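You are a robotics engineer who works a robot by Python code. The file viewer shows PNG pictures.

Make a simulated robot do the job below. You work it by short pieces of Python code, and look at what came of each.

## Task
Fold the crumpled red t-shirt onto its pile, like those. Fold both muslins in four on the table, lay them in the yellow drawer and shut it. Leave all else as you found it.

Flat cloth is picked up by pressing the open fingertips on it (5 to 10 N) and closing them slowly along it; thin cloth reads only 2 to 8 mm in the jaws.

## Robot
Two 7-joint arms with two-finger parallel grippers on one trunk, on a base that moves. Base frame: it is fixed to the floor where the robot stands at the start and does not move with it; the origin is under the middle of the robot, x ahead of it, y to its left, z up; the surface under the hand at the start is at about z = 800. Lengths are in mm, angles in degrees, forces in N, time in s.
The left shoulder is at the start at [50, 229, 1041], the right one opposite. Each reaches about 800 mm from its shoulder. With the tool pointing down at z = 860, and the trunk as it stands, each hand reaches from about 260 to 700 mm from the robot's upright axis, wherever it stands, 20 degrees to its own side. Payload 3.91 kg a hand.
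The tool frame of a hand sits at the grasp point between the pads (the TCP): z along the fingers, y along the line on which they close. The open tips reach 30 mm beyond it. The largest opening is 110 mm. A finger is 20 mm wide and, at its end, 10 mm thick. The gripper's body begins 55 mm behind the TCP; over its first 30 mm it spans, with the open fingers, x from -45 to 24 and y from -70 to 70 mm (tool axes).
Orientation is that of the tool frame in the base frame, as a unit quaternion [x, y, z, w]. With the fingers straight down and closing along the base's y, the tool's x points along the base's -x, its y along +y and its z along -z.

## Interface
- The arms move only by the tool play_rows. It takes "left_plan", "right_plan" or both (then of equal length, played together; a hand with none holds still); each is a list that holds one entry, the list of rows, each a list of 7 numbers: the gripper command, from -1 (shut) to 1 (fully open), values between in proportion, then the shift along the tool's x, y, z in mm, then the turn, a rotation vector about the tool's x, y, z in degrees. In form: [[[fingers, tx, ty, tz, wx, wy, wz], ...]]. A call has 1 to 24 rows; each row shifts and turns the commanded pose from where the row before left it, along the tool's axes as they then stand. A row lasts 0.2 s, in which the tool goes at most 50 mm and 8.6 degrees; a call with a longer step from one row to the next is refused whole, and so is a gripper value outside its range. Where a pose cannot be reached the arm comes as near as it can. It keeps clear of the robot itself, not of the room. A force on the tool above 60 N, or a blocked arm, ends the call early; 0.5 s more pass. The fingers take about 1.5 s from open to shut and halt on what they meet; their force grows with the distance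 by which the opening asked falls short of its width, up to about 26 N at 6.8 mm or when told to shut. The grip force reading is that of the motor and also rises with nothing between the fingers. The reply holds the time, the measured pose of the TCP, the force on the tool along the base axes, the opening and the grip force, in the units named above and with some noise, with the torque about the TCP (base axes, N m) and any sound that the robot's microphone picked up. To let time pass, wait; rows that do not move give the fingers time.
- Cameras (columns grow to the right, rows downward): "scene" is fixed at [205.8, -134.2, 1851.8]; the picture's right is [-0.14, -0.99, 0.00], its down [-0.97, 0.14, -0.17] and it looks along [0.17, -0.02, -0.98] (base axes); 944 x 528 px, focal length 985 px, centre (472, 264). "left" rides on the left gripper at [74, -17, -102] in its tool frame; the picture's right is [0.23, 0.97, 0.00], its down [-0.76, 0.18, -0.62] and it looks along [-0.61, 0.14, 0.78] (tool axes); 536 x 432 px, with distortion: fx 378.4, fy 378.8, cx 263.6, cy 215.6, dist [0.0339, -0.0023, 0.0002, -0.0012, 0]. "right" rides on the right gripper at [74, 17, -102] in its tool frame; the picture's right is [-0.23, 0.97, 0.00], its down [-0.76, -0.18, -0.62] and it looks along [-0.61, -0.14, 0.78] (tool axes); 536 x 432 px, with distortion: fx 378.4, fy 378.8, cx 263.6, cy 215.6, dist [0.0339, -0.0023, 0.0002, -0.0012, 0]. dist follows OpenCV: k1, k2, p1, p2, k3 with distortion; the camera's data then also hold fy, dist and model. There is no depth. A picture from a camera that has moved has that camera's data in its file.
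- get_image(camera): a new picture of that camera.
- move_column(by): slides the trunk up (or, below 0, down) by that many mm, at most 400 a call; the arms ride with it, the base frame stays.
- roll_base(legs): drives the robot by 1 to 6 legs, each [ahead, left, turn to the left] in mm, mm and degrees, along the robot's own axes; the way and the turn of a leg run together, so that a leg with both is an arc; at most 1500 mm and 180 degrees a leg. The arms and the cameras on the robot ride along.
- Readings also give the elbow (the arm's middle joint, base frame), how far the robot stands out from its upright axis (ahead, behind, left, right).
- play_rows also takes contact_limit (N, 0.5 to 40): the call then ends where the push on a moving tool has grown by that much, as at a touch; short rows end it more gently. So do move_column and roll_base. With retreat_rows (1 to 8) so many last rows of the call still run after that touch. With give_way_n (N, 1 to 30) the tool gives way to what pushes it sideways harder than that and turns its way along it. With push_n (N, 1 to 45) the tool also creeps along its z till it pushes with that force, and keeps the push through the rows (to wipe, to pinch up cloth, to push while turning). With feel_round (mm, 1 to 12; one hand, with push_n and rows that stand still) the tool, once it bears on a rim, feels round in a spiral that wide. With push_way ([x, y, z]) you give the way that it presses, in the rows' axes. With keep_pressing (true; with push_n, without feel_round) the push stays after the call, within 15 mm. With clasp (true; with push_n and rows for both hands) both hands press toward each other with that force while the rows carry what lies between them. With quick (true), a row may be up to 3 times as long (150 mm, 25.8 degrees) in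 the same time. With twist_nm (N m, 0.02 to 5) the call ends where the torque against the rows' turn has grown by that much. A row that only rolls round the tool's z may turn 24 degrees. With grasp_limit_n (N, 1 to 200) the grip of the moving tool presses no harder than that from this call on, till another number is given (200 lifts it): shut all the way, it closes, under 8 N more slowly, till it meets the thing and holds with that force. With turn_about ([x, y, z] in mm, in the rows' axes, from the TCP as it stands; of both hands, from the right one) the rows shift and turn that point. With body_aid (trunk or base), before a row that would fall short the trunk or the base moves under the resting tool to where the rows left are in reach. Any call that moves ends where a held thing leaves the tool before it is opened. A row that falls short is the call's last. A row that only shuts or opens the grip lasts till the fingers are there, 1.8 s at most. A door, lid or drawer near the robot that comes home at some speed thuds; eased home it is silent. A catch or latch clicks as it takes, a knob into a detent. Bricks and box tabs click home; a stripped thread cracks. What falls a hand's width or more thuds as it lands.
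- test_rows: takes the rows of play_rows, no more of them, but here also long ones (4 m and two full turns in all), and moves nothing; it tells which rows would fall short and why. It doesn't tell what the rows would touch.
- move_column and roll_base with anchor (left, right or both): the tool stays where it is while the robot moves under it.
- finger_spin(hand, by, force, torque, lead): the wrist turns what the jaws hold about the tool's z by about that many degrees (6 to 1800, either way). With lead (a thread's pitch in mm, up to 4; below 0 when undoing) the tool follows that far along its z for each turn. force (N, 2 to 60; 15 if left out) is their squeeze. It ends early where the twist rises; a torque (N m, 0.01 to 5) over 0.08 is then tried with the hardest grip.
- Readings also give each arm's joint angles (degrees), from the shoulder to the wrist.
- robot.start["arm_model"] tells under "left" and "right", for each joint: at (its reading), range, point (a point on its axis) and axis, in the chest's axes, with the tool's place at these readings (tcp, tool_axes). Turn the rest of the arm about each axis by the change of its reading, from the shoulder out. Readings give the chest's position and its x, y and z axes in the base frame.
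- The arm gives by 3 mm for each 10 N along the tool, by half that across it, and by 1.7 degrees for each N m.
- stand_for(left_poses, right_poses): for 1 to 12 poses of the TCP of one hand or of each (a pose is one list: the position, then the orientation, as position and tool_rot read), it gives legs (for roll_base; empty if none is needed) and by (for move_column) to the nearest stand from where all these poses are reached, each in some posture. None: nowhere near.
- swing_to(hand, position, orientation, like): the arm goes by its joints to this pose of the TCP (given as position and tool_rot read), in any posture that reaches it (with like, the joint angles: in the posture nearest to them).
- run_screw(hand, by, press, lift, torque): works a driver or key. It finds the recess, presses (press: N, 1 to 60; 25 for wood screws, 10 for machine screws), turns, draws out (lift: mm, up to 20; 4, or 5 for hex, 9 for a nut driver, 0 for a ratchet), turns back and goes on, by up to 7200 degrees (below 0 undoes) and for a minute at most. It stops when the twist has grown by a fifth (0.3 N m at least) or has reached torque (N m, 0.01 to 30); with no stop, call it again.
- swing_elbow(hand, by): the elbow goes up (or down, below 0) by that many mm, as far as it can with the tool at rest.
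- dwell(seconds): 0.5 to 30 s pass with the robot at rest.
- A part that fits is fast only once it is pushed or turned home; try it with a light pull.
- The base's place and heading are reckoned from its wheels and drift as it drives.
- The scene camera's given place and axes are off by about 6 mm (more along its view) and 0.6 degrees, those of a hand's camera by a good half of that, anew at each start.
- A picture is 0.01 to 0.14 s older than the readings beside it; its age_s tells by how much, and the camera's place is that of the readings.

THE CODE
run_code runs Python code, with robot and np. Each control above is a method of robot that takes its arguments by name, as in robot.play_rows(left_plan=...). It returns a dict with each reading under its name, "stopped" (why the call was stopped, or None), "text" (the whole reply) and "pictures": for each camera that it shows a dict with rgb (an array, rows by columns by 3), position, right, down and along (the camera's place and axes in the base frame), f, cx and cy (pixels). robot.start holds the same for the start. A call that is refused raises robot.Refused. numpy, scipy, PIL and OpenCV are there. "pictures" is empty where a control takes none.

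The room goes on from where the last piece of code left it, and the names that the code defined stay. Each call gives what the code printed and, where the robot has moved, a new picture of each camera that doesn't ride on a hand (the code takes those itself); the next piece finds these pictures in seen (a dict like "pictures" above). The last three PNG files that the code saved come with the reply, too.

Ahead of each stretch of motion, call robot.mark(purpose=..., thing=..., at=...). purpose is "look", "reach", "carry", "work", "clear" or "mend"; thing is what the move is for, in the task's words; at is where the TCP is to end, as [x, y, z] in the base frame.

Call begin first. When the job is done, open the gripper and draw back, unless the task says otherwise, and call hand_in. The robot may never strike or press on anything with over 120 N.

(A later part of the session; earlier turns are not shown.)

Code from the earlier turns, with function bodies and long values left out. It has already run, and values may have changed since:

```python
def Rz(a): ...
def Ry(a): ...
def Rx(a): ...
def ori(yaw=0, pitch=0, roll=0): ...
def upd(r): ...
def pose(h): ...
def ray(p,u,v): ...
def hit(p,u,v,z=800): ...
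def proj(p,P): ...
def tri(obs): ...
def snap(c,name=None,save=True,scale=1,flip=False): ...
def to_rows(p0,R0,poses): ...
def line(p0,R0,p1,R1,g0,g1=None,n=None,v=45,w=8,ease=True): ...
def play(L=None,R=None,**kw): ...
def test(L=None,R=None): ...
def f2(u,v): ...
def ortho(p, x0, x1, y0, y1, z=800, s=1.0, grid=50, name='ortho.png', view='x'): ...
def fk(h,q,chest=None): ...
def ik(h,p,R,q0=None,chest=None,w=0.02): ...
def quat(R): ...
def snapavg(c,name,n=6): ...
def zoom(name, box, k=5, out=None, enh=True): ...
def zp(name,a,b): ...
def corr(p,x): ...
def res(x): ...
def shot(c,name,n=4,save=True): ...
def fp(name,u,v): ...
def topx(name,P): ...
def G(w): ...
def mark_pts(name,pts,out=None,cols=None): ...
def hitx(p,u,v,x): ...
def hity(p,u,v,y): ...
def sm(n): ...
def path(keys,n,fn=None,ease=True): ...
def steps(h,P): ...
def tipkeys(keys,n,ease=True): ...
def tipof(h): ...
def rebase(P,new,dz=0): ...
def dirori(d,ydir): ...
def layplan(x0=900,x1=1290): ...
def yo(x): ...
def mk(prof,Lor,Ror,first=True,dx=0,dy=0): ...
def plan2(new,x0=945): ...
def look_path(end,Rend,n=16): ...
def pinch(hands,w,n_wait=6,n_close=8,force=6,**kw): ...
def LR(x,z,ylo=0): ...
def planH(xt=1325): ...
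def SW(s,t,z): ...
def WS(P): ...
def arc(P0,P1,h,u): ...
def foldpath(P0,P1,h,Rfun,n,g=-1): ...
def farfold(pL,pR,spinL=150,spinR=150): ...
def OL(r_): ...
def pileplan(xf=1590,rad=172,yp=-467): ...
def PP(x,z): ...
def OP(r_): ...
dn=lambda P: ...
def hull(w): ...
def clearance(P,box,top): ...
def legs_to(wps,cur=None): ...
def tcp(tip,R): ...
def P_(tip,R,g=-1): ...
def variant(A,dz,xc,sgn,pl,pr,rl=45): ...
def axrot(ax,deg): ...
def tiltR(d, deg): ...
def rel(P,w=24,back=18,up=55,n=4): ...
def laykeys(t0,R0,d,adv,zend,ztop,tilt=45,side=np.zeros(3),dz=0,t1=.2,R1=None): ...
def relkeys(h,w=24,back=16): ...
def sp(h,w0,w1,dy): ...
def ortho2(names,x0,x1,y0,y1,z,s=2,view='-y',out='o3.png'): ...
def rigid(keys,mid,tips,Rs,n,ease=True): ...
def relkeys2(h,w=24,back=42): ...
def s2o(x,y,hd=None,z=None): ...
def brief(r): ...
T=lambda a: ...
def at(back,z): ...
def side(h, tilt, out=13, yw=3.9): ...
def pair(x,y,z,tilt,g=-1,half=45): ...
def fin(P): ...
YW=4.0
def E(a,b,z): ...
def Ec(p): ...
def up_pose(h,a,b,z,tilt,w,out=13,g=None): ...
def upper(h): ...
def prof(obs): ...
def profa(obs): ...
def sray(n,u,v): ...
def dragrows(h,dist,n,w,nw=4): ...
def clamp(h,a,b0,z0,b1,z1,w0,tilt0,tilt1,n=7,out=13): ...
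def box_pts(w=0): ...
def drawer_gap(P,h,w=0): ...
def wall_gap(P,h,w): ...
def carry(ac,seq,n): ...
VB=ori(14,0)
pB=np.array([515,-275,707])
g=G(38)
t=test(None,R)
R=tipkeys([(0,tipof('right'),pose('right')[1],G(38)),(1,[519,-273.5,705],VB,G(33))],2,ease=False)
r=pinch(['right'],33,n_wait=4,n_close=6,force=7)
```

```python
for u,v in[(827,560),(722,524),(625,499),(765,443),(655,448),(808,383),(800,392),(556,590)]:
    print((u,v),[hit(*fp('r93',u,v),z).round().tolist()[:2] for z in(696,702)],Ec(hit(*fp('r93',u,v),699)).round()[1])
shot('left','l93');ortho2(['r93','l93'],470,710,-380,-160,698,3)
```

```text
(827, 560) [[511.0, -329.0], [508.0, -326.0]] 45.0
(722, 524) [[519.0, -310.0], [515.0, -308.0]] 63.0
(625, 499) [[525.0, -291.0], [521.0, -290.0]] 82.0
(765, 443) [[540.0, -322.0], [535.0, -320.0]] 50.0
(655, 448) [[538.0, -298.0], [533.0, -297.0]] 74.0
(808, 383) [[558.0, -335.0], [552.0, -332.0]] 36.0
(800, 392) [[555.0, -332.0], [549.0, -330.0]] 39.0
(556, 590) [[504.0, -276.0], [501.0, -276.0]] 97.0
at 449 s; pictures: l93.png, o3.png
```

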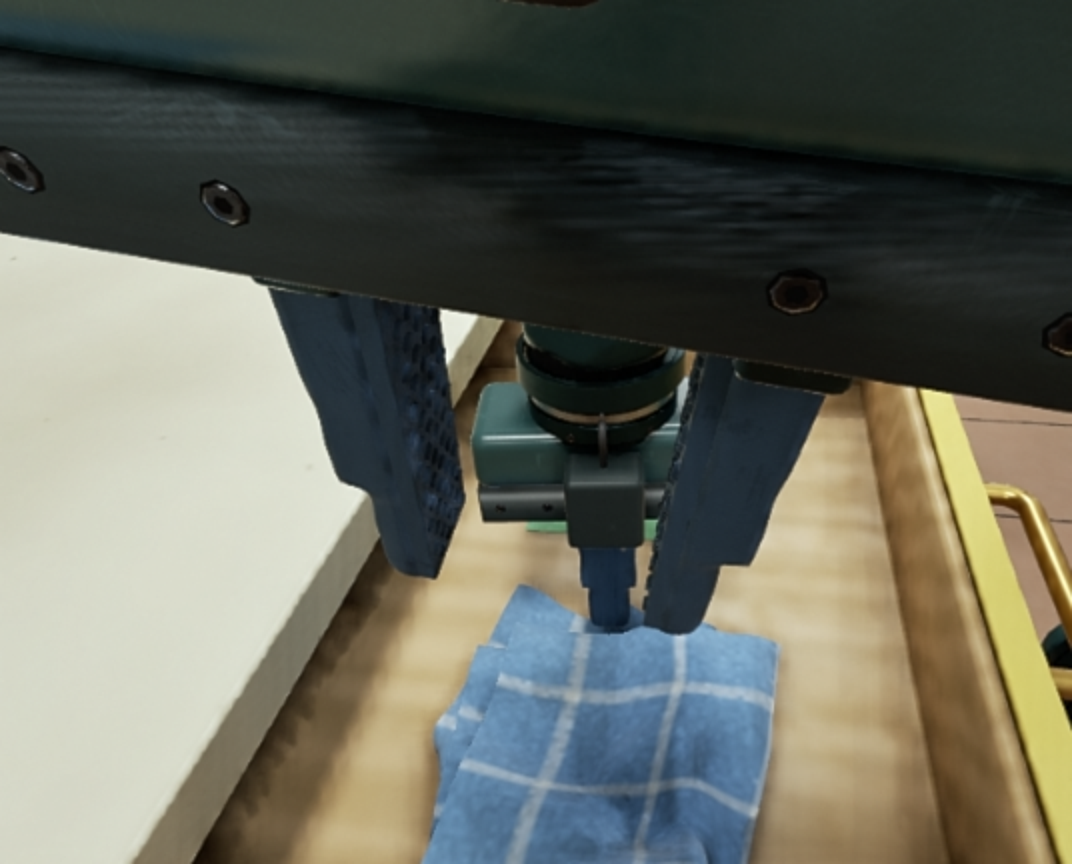

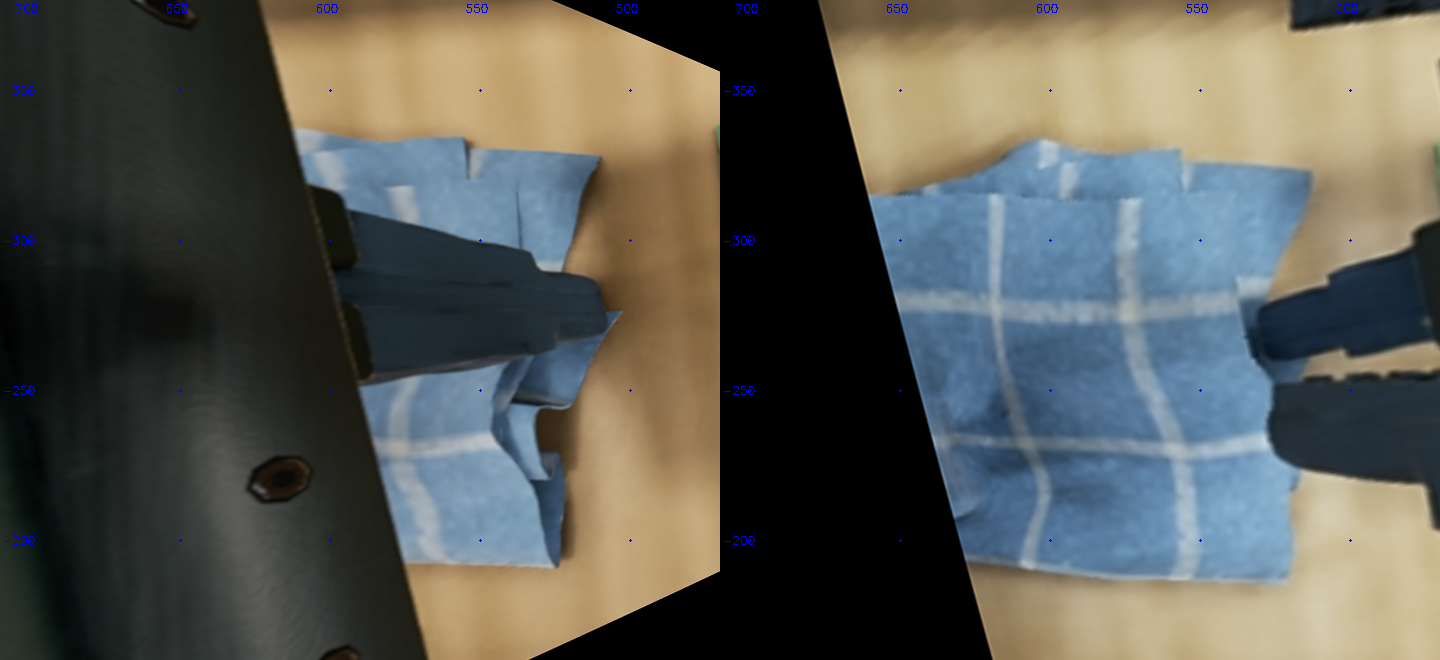

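```python
VB2=ori(4,0);t0=tipof('right');g=G(40)
R=tipkeys([(0,t0,VB,-1),(.3,t0+[0,0,28],VB,G(14)),(.7,[551,-292,727],VB2,g),(1,[553,-294,706],VB2,g)],7,ease=False)
t=test(None,R);print(t,steps('right',R))
if 'every row' in t:
    robot.mark(purpose='mend',thing='blue muslin',at=list(R[-1][0].round()))
    r=play(None,R);shot('right','r94')
    r=pinch(['right'],40,n_wait=4,n_close=5,force=6);brief(r);print(tipof('right'))
    shot('right','r95');shot('left','l95')
```

```text
right hand would fall short: row 6, 7 (row 6: joint 2 at its end (1 is at the shoulder); short by 7.0 mm and 0.0 degrees; the last pose is in reach with the trunk moved by -50.0 mm; with body_aid the robot looks for a place from which the rows are in reach) (np.float64(17.6), np.float64(3.6))
at 449 s; pictures: scene
```

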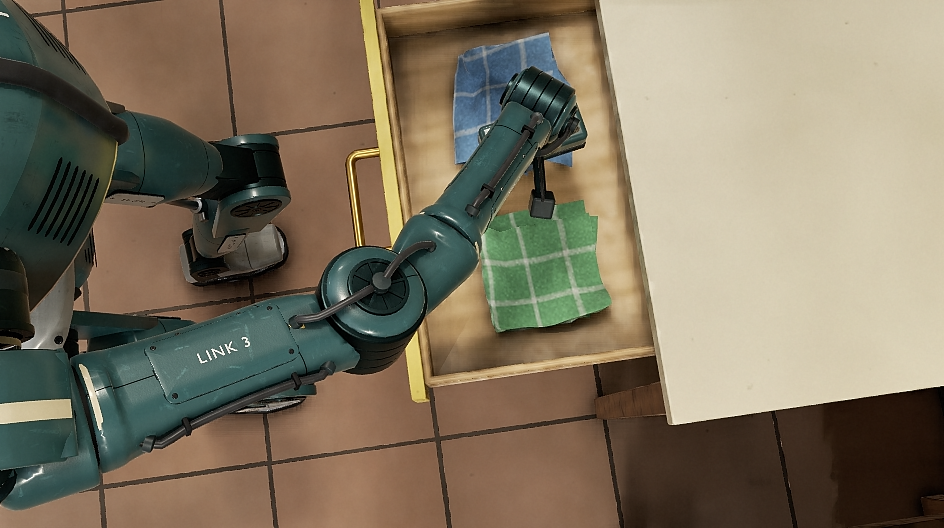

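```python
VB2=ori(4,18)
R=tipkeys([(0,t0,VB,-1),(.3,t0+[0,0,28],VB,G(14)),(.7,[551,-292,728],VB2,g),(1,[557,-293,708],VB2,g)],8,ease=False)
t=test(None,R+[P_([561,-293,696],VB2)]);print(t,steps('right',R))
if 'every row' in t:
    robot.mark(purpose='mend',thing='blue muslin',at=list(R[-1][0].round()))
    r=play(None,R);shot('right','r94')
    r=pinch(['right'],40,n_wait=4,n_close=5,force=6);brief(r);print(tipof('right'))
    shot('right','r95');shot('left','l95')
```

```text
every row is in reach (np.float64(15.4), np.float64(6.4))
t=454.4 stopped=None
 left: p=[685.5, -236.6, 928.5] F=[-0.3, 0.3, 0.0] w=39.5 gf=0.0 J=[54.5, 44.9, -56.0, 99.3, 71.9, -85.0, -48.4]
 right: p=[550.8, -292.5, 727.4] F=[-0.5, -0.9, 6.5] w=7.3 gf=21.6 J=[60.4, -8.1, -92.9, 28.0, 90.4, -54.4, -56.2]
 base=[440.9, 231.4, -83.9] chest=[440.8, 231.6, 1190.0] {'left_mean force': [-0.23, 0.31, -0.06], 'right_mean force': [-0.26, -0.06, 4.71], 'stops so far': 1}
[ 560.  -291.6  698.8]
at 454 s; pictures: scene, r94.png, r95.png, l95.png
```

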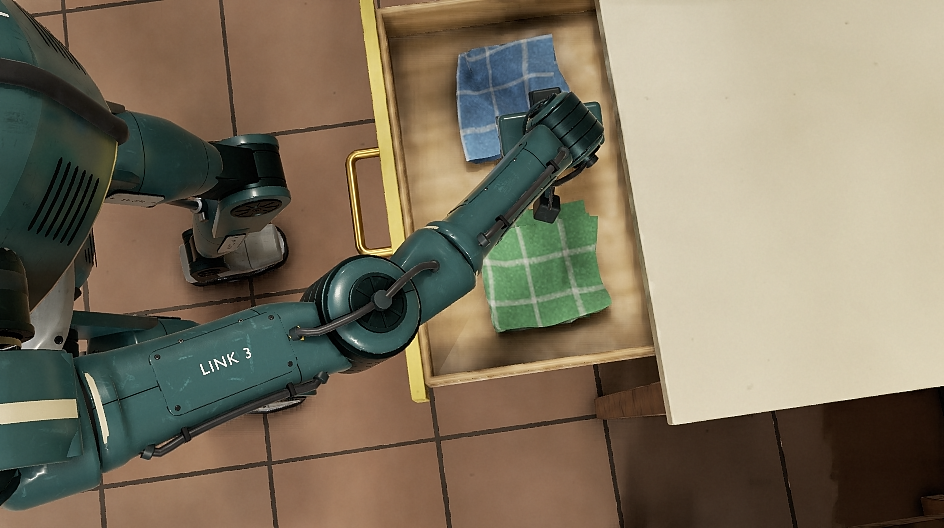

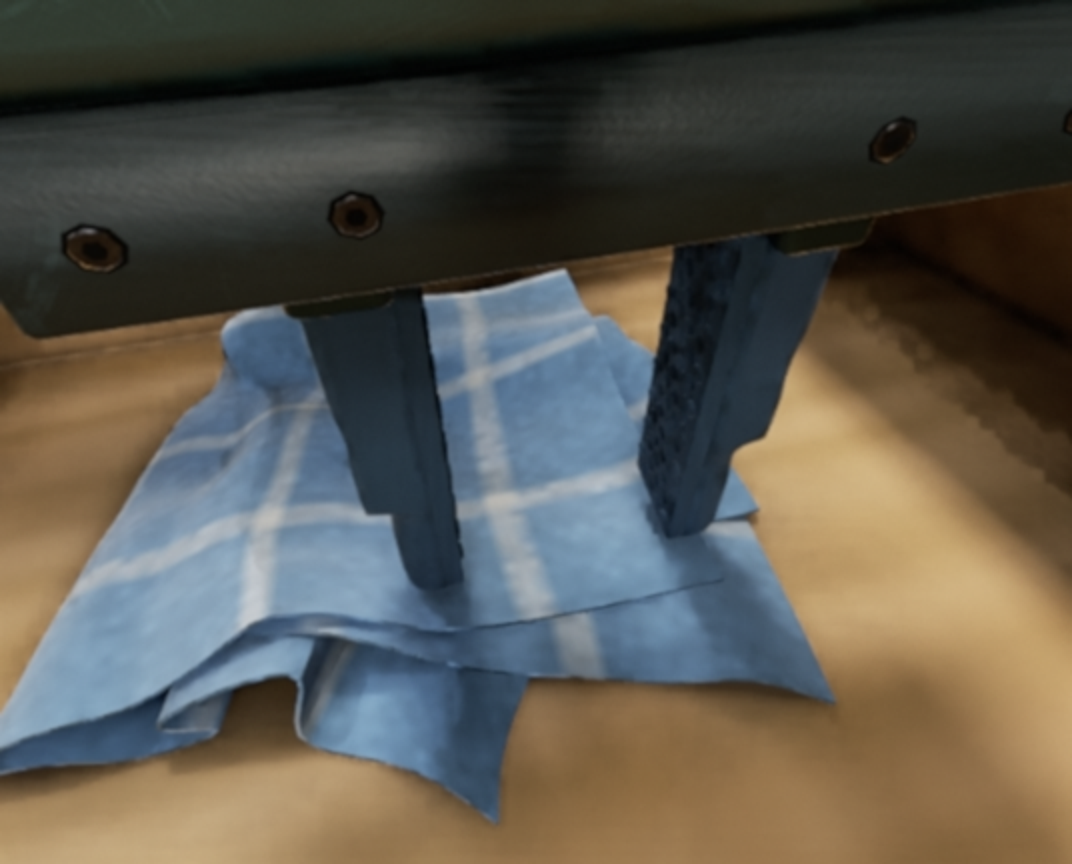

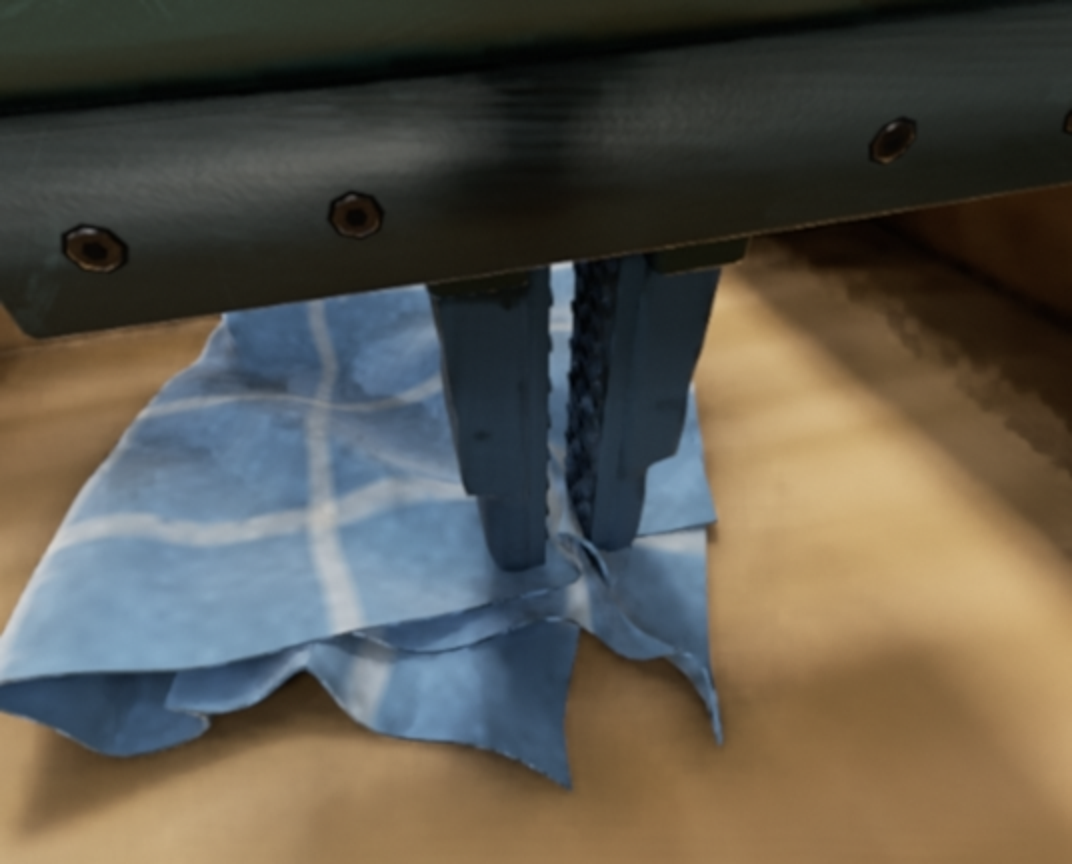

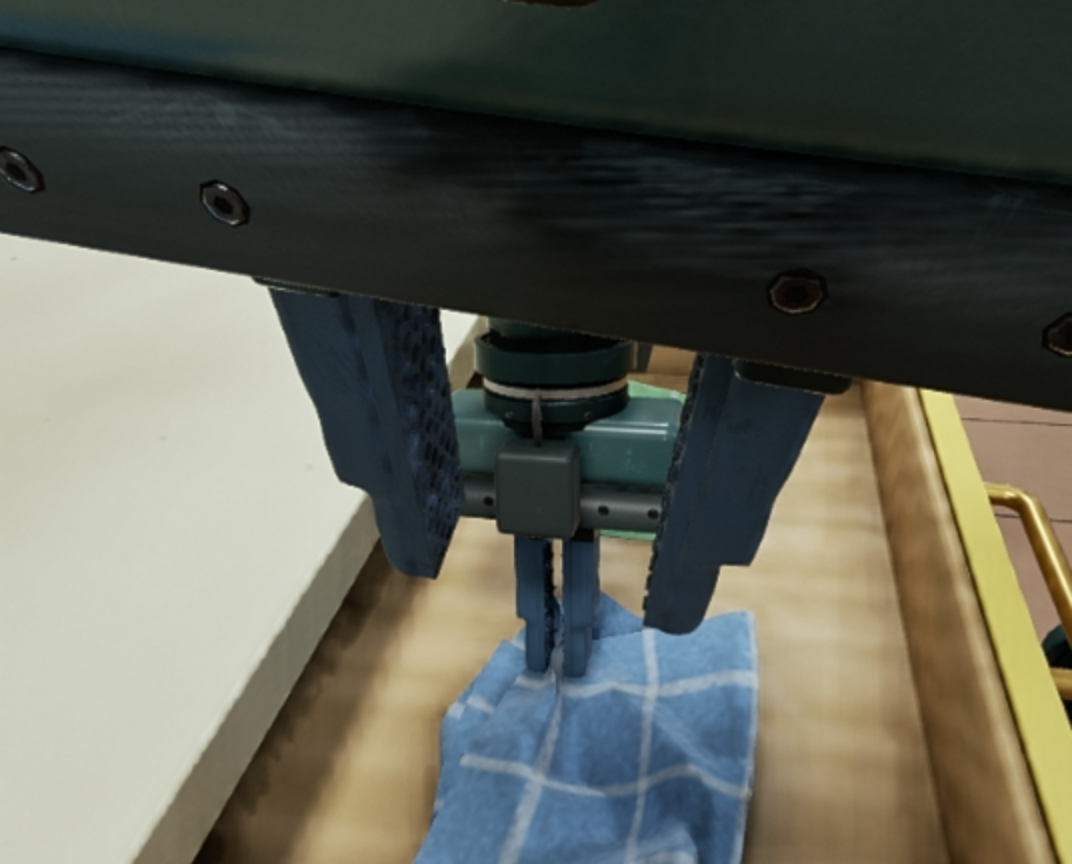

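```python
t0=tipof('right')
R=[(*pose('right'),-1)]+tipkeys([(0,t0,pose('right')[1],-1),(.3,E(372,100,815),VB2,-1),(1,E(372,110,1105),ori(4,30),-1)],15)
t=test(None,R);print(t,steps('right',R))
if 'every row' in t:
    robot.mark(purpose='mend',thing='blue muslin',at=list(R[-1][0].round()))
    r=play(None,R);brief(r)
    shot('right','r96');shot('left','l96');shot('scene','s96',save=False)
```

```text
every row is in reach (np.float64(31.5), np.float64(1.3))
t=458.1 stopped=None
 left: p=[685.7, -236.9, 928.3] F=[-0.2, 0.2, -0.2] w=39.5 gf=0.0 J=[54.7, 44.9, -55.9, 99.4, 72.1, -85.3, -48.3]
 right: p=[547.5, -259.7, 1128.7] F=[0.2, 0.0, -0.1] w=2.7 gf=9.5 J=[94.3, 15.6, -76.6, 79.5, 102.8, -77.6, -22.7]
 base=[440.9, 231.4, -83.9] chest=[441.0, 231.1, 1188.0] {'stops so far': 1}
at 459 s; pictures: scene, r96.png, l96.png
```

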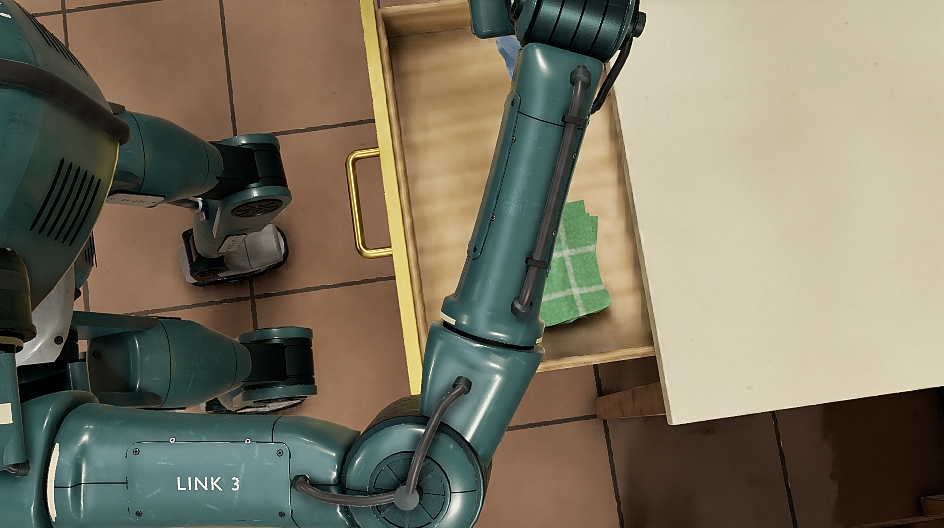

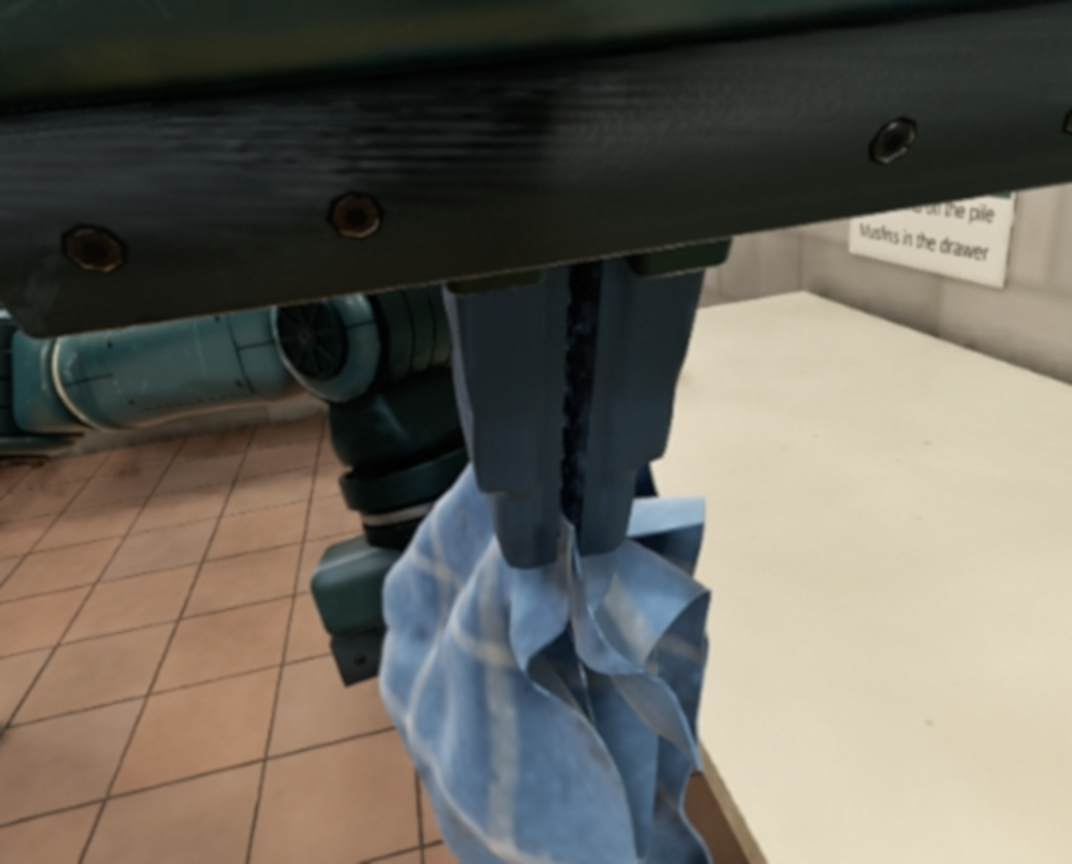

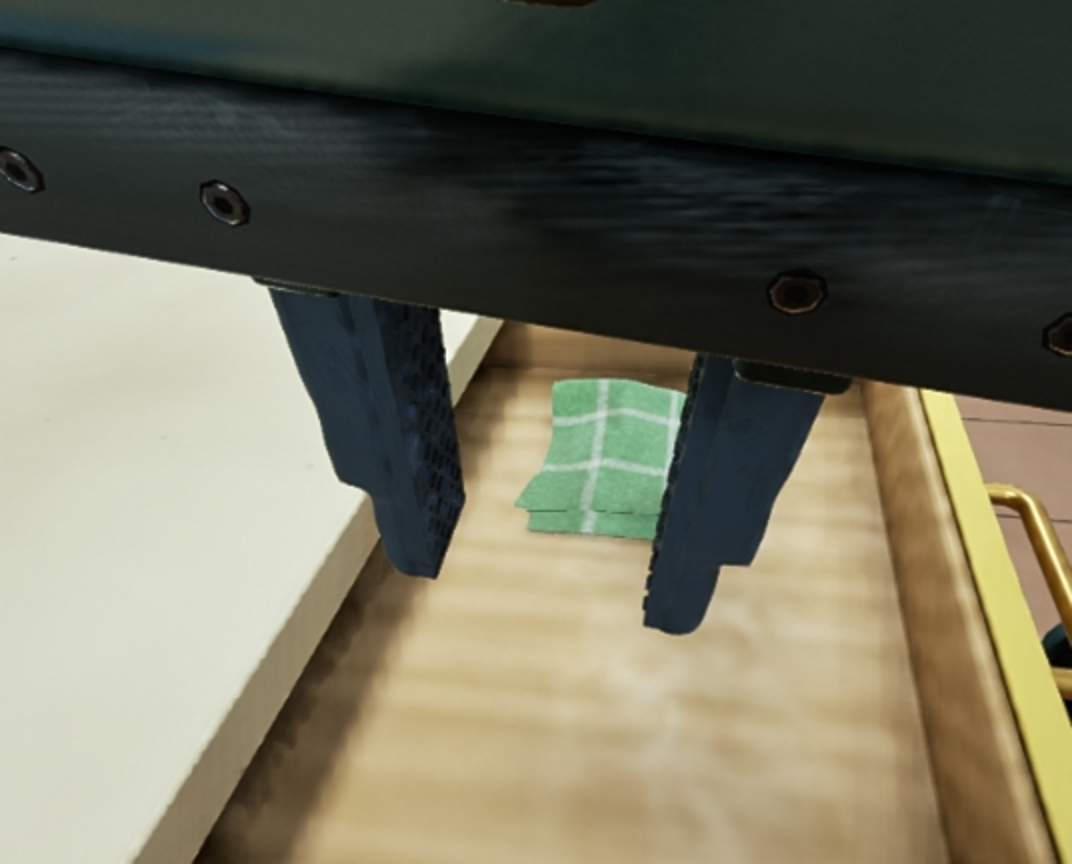

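```python
def s2o(x,y,hd=None,z=None):
    p=E(x-190.1,y+342.7,0)
    return (p[0],p[1],hd+YW) if hd is not None else np.array([p[0],p[1],z])
Sst=s2o(1050,-105,-90);lg=legs_to([s2o(920,225,-90),Sst]);print(lg)
robot.mark(purpose='mend',thing='blue muslin',at=list(s2o(1115,-605,z=1128).round()))
r=upd(robot.roll_base(legs=lg));brief(r)
shot('right','r97');shot('left','l97')
```

```text
[[48.14375247219516, 442.92765603958094, -2.0999999999999943], [330.0000000000001, 130.00000000000003, 0.0]]
t=465.3 stopped=None
 left: p=[1273.8, -568.8, 928.8] F=[-0.5, 0.2, -0.2] w=39.5 gf=0.0 J=[54.7, 44.9, -55.9, 99.4, 72.1, -85.3, -48.3]
 right: p=[1135.2, -588.1, 1128.4] F=[0.3, -0.1, 0.0] w=2.7 gf=10.4 J=[94.2, 15.7, -76.6, 79.6, 102.8, -77.6, -22.8]
 base=[1041.0, -93.5, -85.0] chest=[1039.9, -95.1, 1188.2] {'stops so far': 1}
at 466 s; pictures: scene, r97.png, l97.png
```

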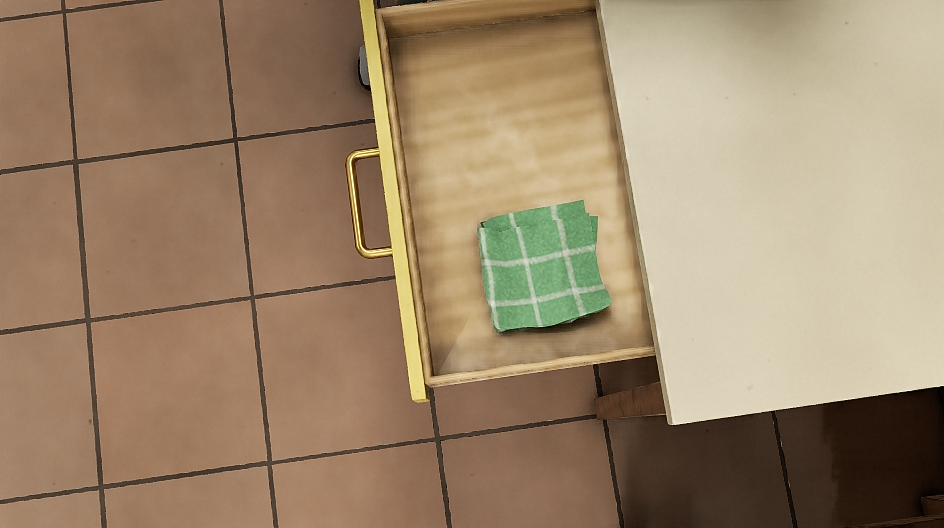

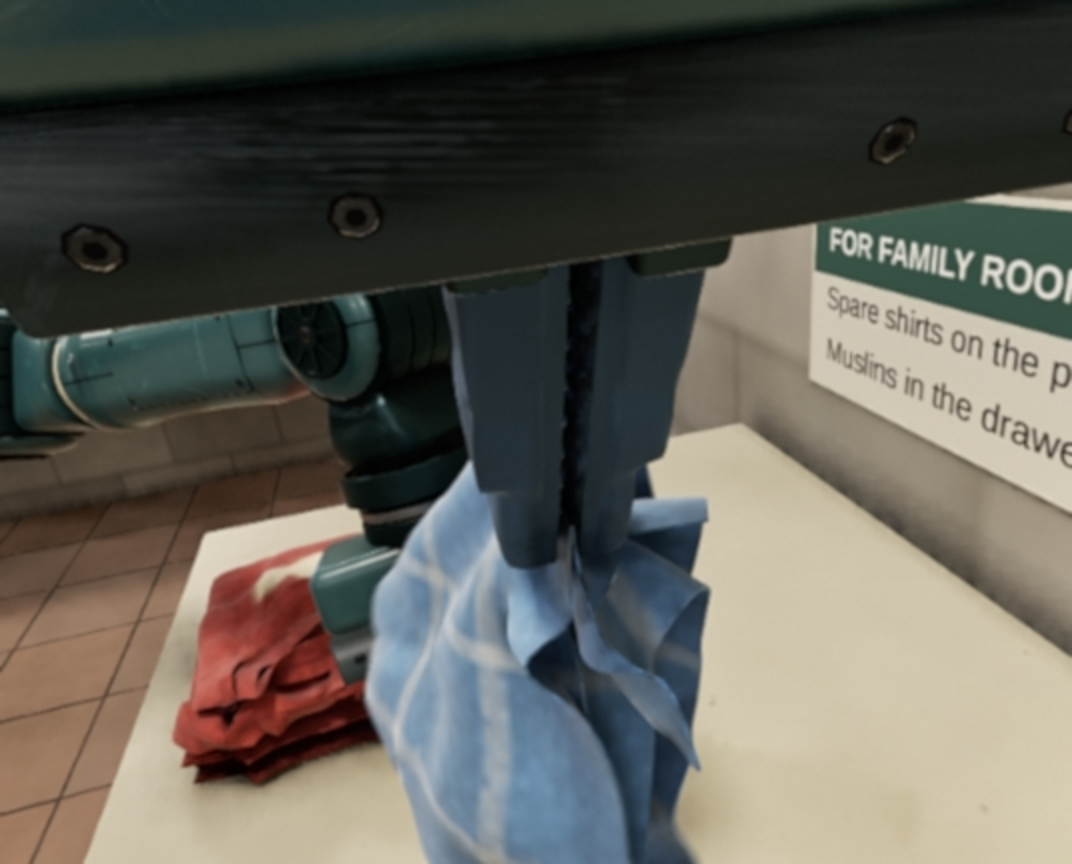

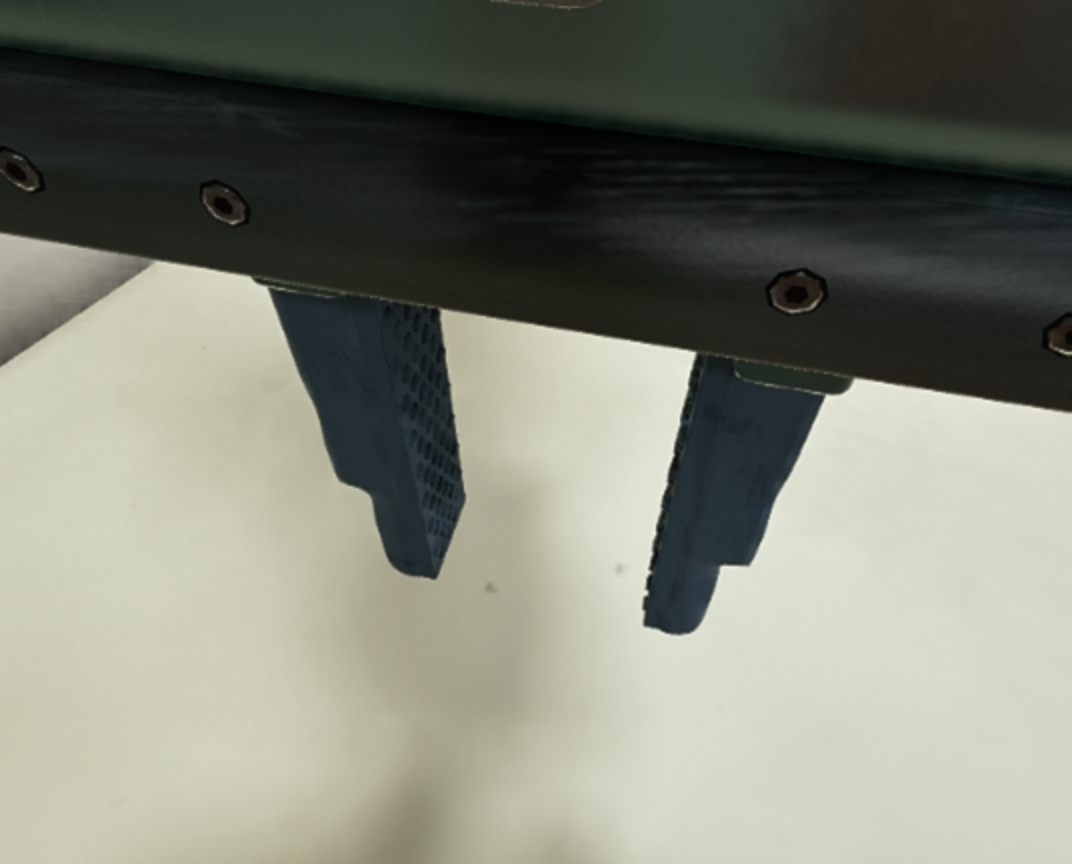

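```python
t0=tipof('right');Rd=ori(5,30)
R=tipkeys([(0,t0,pose('right')[1],-1),(.3,[1140,-575,990],Rd,-1),(.75,[1020,-560,870],Rd,-1),(1,[935,-555,815],Rd,-1)],14)
t=test(None,R);print(t,steps('right',R))
if 'every row' in t:
    robot.mark(purpose='mend',thing='blue muslin',at=list(R[-1][0].round()))
    r=play(None,R);brief(r)
    shot('right','r98');shot('left','l98')
```

```text
every row is in reach (np.float64(33.9), np.float64(0.7))
t=470.7 stopped=None
 left: p=[1274.4, -569.5, 928.3] F=[-0.2, 0.1, -0.1] w=39.5 gf=0.0 J=[54.6, 44.9, -55.9, 99.4, 72.1, -85.2, -48.3]
 right: p=[919.8, -556.4, 840.7] F=[0.4, 0.0, 0.7] w=2.7 gf=10.1 J=[62.5, 50.1, -86.1, 95.8, 94.6, -54.2, -53.2]
 base=[1041.3, -93.9, -85.0] chest=[1040.1, -95.7, 1188.1] {'stops so far': 1}
at 471 s; pictures: scene, r98.png, l98.png
```

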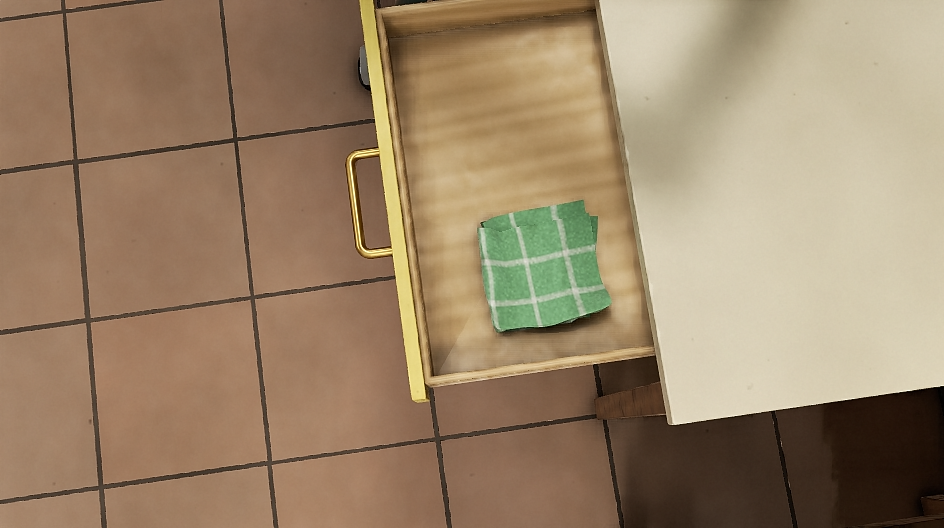

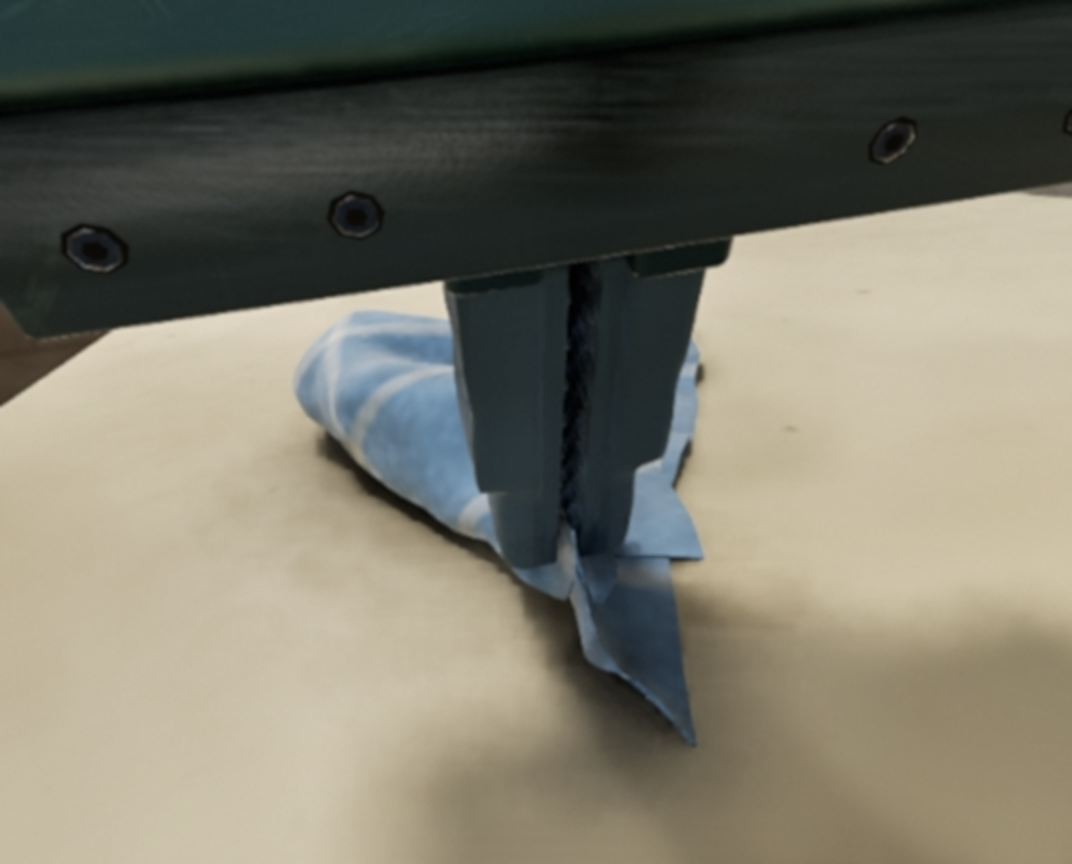

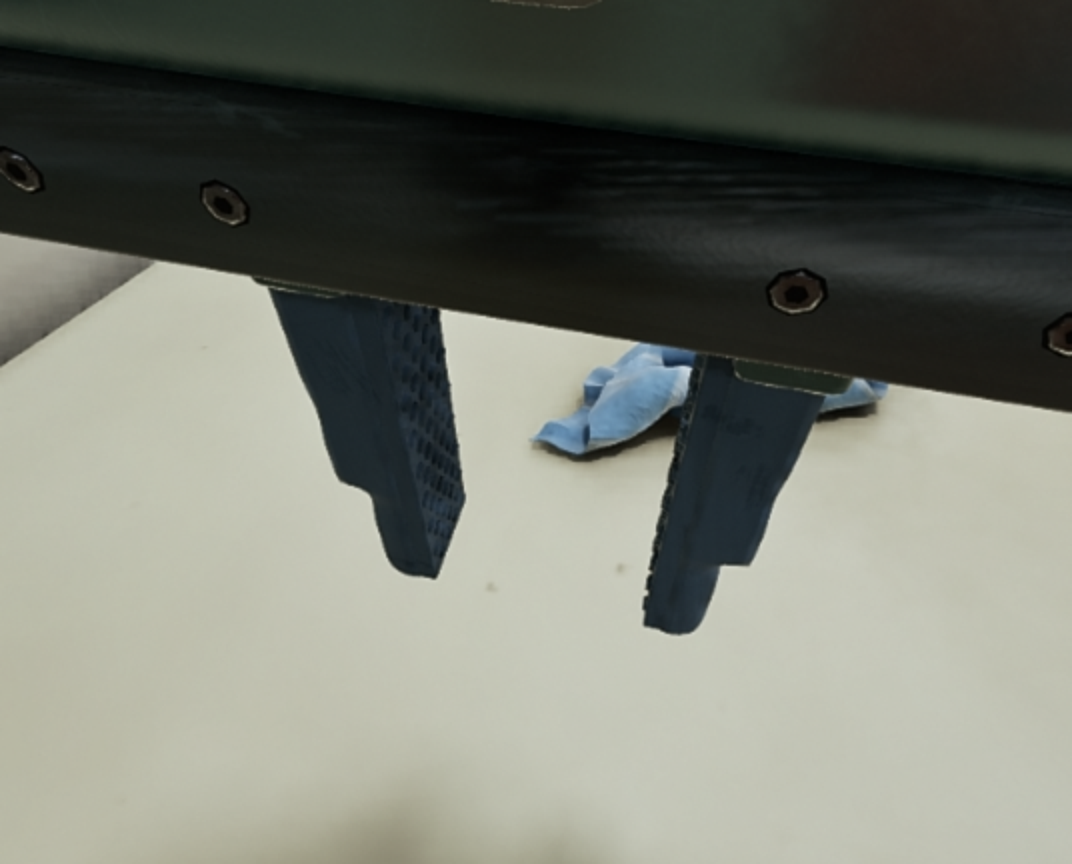

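```python
L=tipkeys([(0,tipof('left'),pose('left')[1],G(40)),(1,[1100,-575,935],ori(185,4),G(60))],6)
t=test(L,None);print(t,steps('left',L))
if 'every row' in t:
    robot.mark(purpose='mend',thing='blue muslin',at=list(L[-1][0].round()))
    r=play(L,None);brief(r)
    shot('left','l99');ortho2(['l99'],880,1180,-720,-420,806,3)
```

```text
every row is in reach (np.float64(40.1), np.float64(3.0))
t=472.4 stopped=None
 left: p=[1102.1, -574.9, 965.2] F=[-0.2, 0.4, 0.1] w=58.4 gf=0.1 J=[67.3, 13.7, -64.6, 85.5, 67.2, -102.8, -26.1]
 right: p=[920.5, -556.6, 840.8] F=[0.0, -0.2, 0.6] w=2.7 gf=9.5 J=[62.6, 50.0, -86.1, 95.8, 94.5, -54.3, -53.1]
 base=[1041.3, -93.9, -85.0] chest=[1040.2, -95.8, 1188.1] {'stops so far': 1}
at 472 s; pictures: scene, l99.png, o3.png
```

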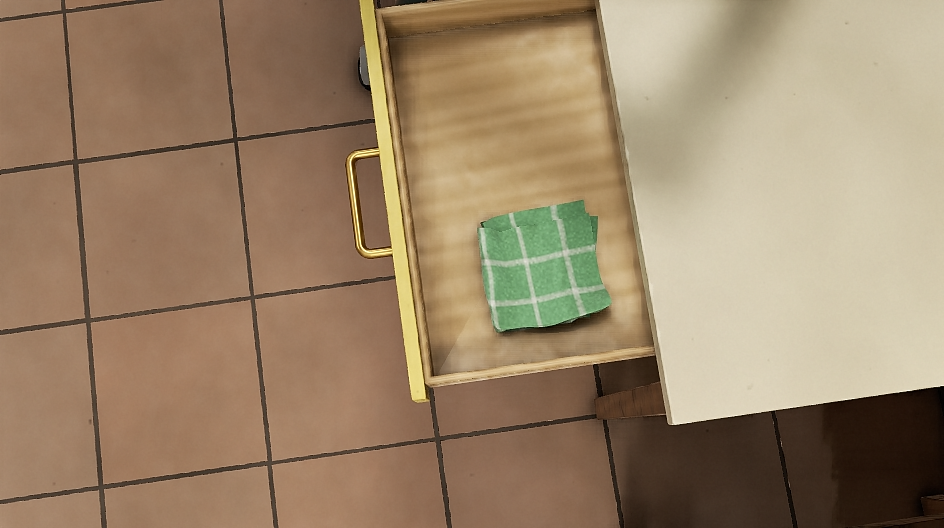

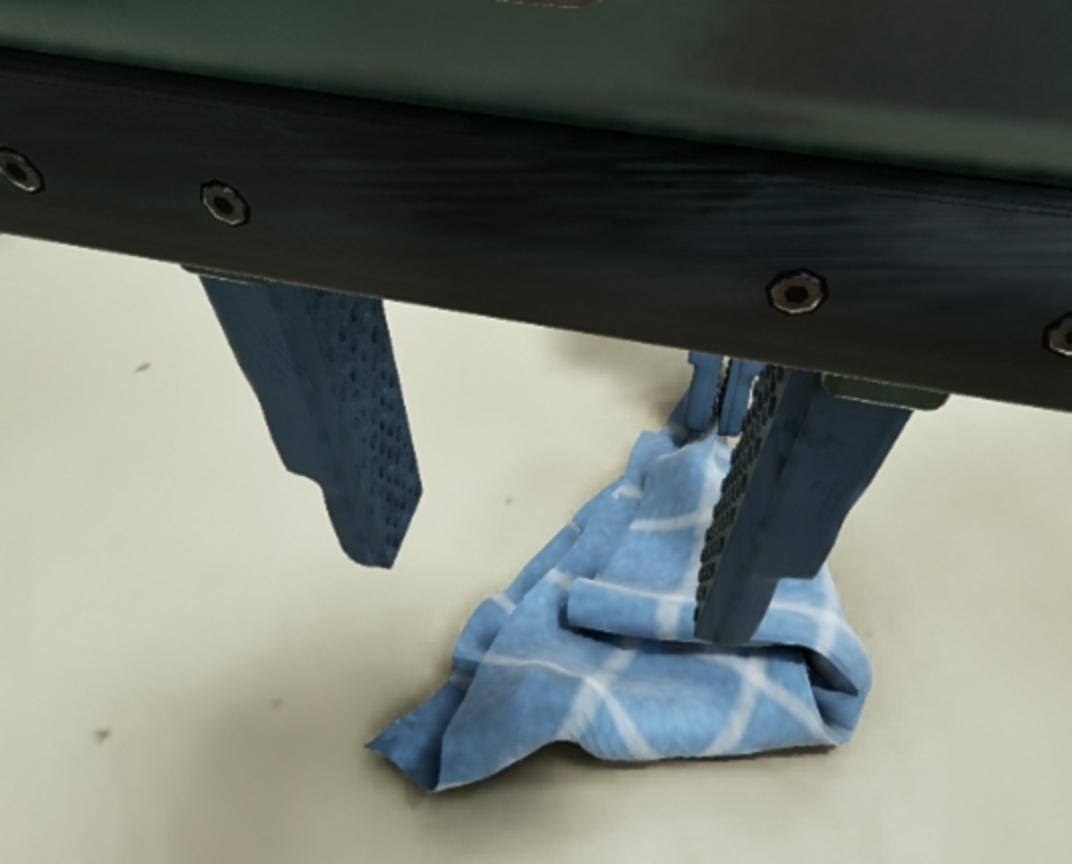

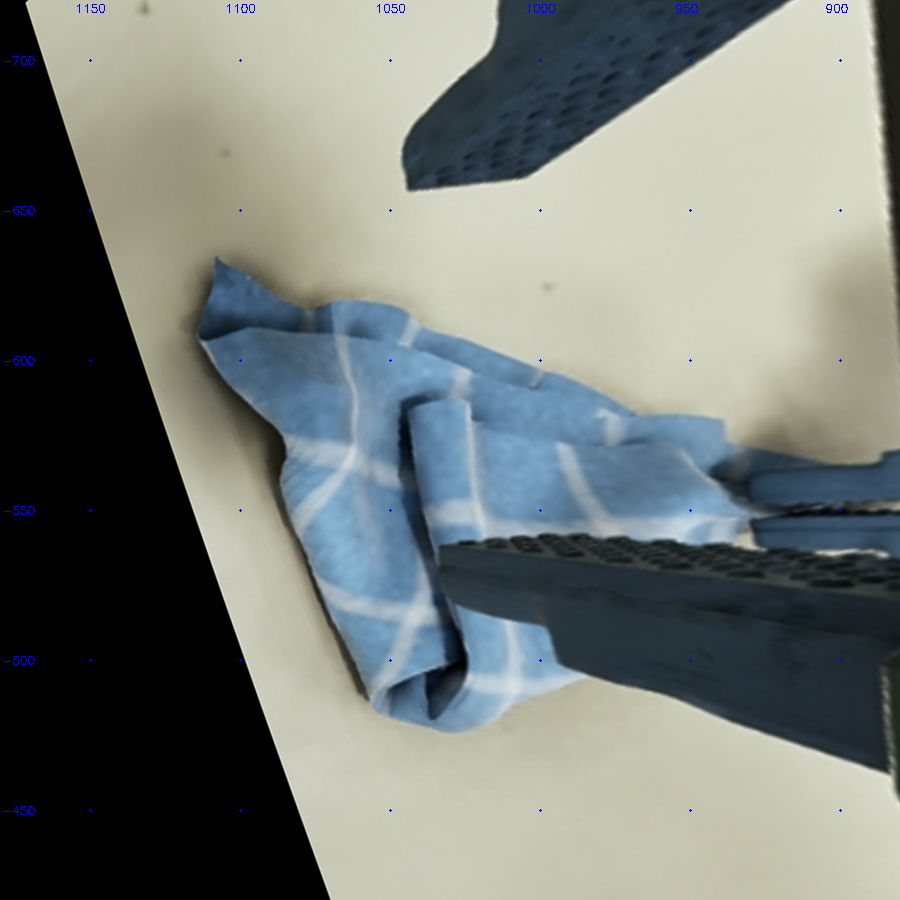

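```python
VL=ori(180,0);g=G(46);pL=np.array([1099,-615,808])
L=tipkeys([(0,tipof('left'),pose('left')[1],G(58)),(.6,pL+[0,4,45],VL,g),(1,pL,VL,g)],6)
t=test(L,None);print(t,steps('left',L))
if 'every row' in t:
    robot.mark(purpose='mend',thing='blue muslin',at=list(L[-1][0].round()))
    r=play(L,None);shot('left','l100')
    r=pinch(['left'],46,n_wait=4,n_close=6,force=6);brief(r)
    shot('left','l101')
```

```text
every row is in reach (np.float64(32.4), np.float64(2.5))
t=487.4 stopped=None
 left: p=[1097.7, -614.4, 832.3] F=[-0.4, 1.3, 6.3] w=6.9 gf=4.2 J=[61.0, 5.6, -72.3, 61.6, 58.3, -87.6, -43.0]
 right: p=[920.4, -556.3, 841.0] F=[0.2, -0.3, 0.3] w=2.7 gf=9.4 J=[62.5, 50.1, -86.1, 95.8, 94.5, -54.2, -53.1]
 base=[1041.3, -93.9, -85.0] chest=[1040.1, -95.3, 1188.1] {'left_mean force': [-0.14, 1.18, 5.79], 'right_mean force': [0.21, -0.22, 0.39], 'stops so far': 1}
at 487 s; pictures: scene, l100.png, l101.png
```

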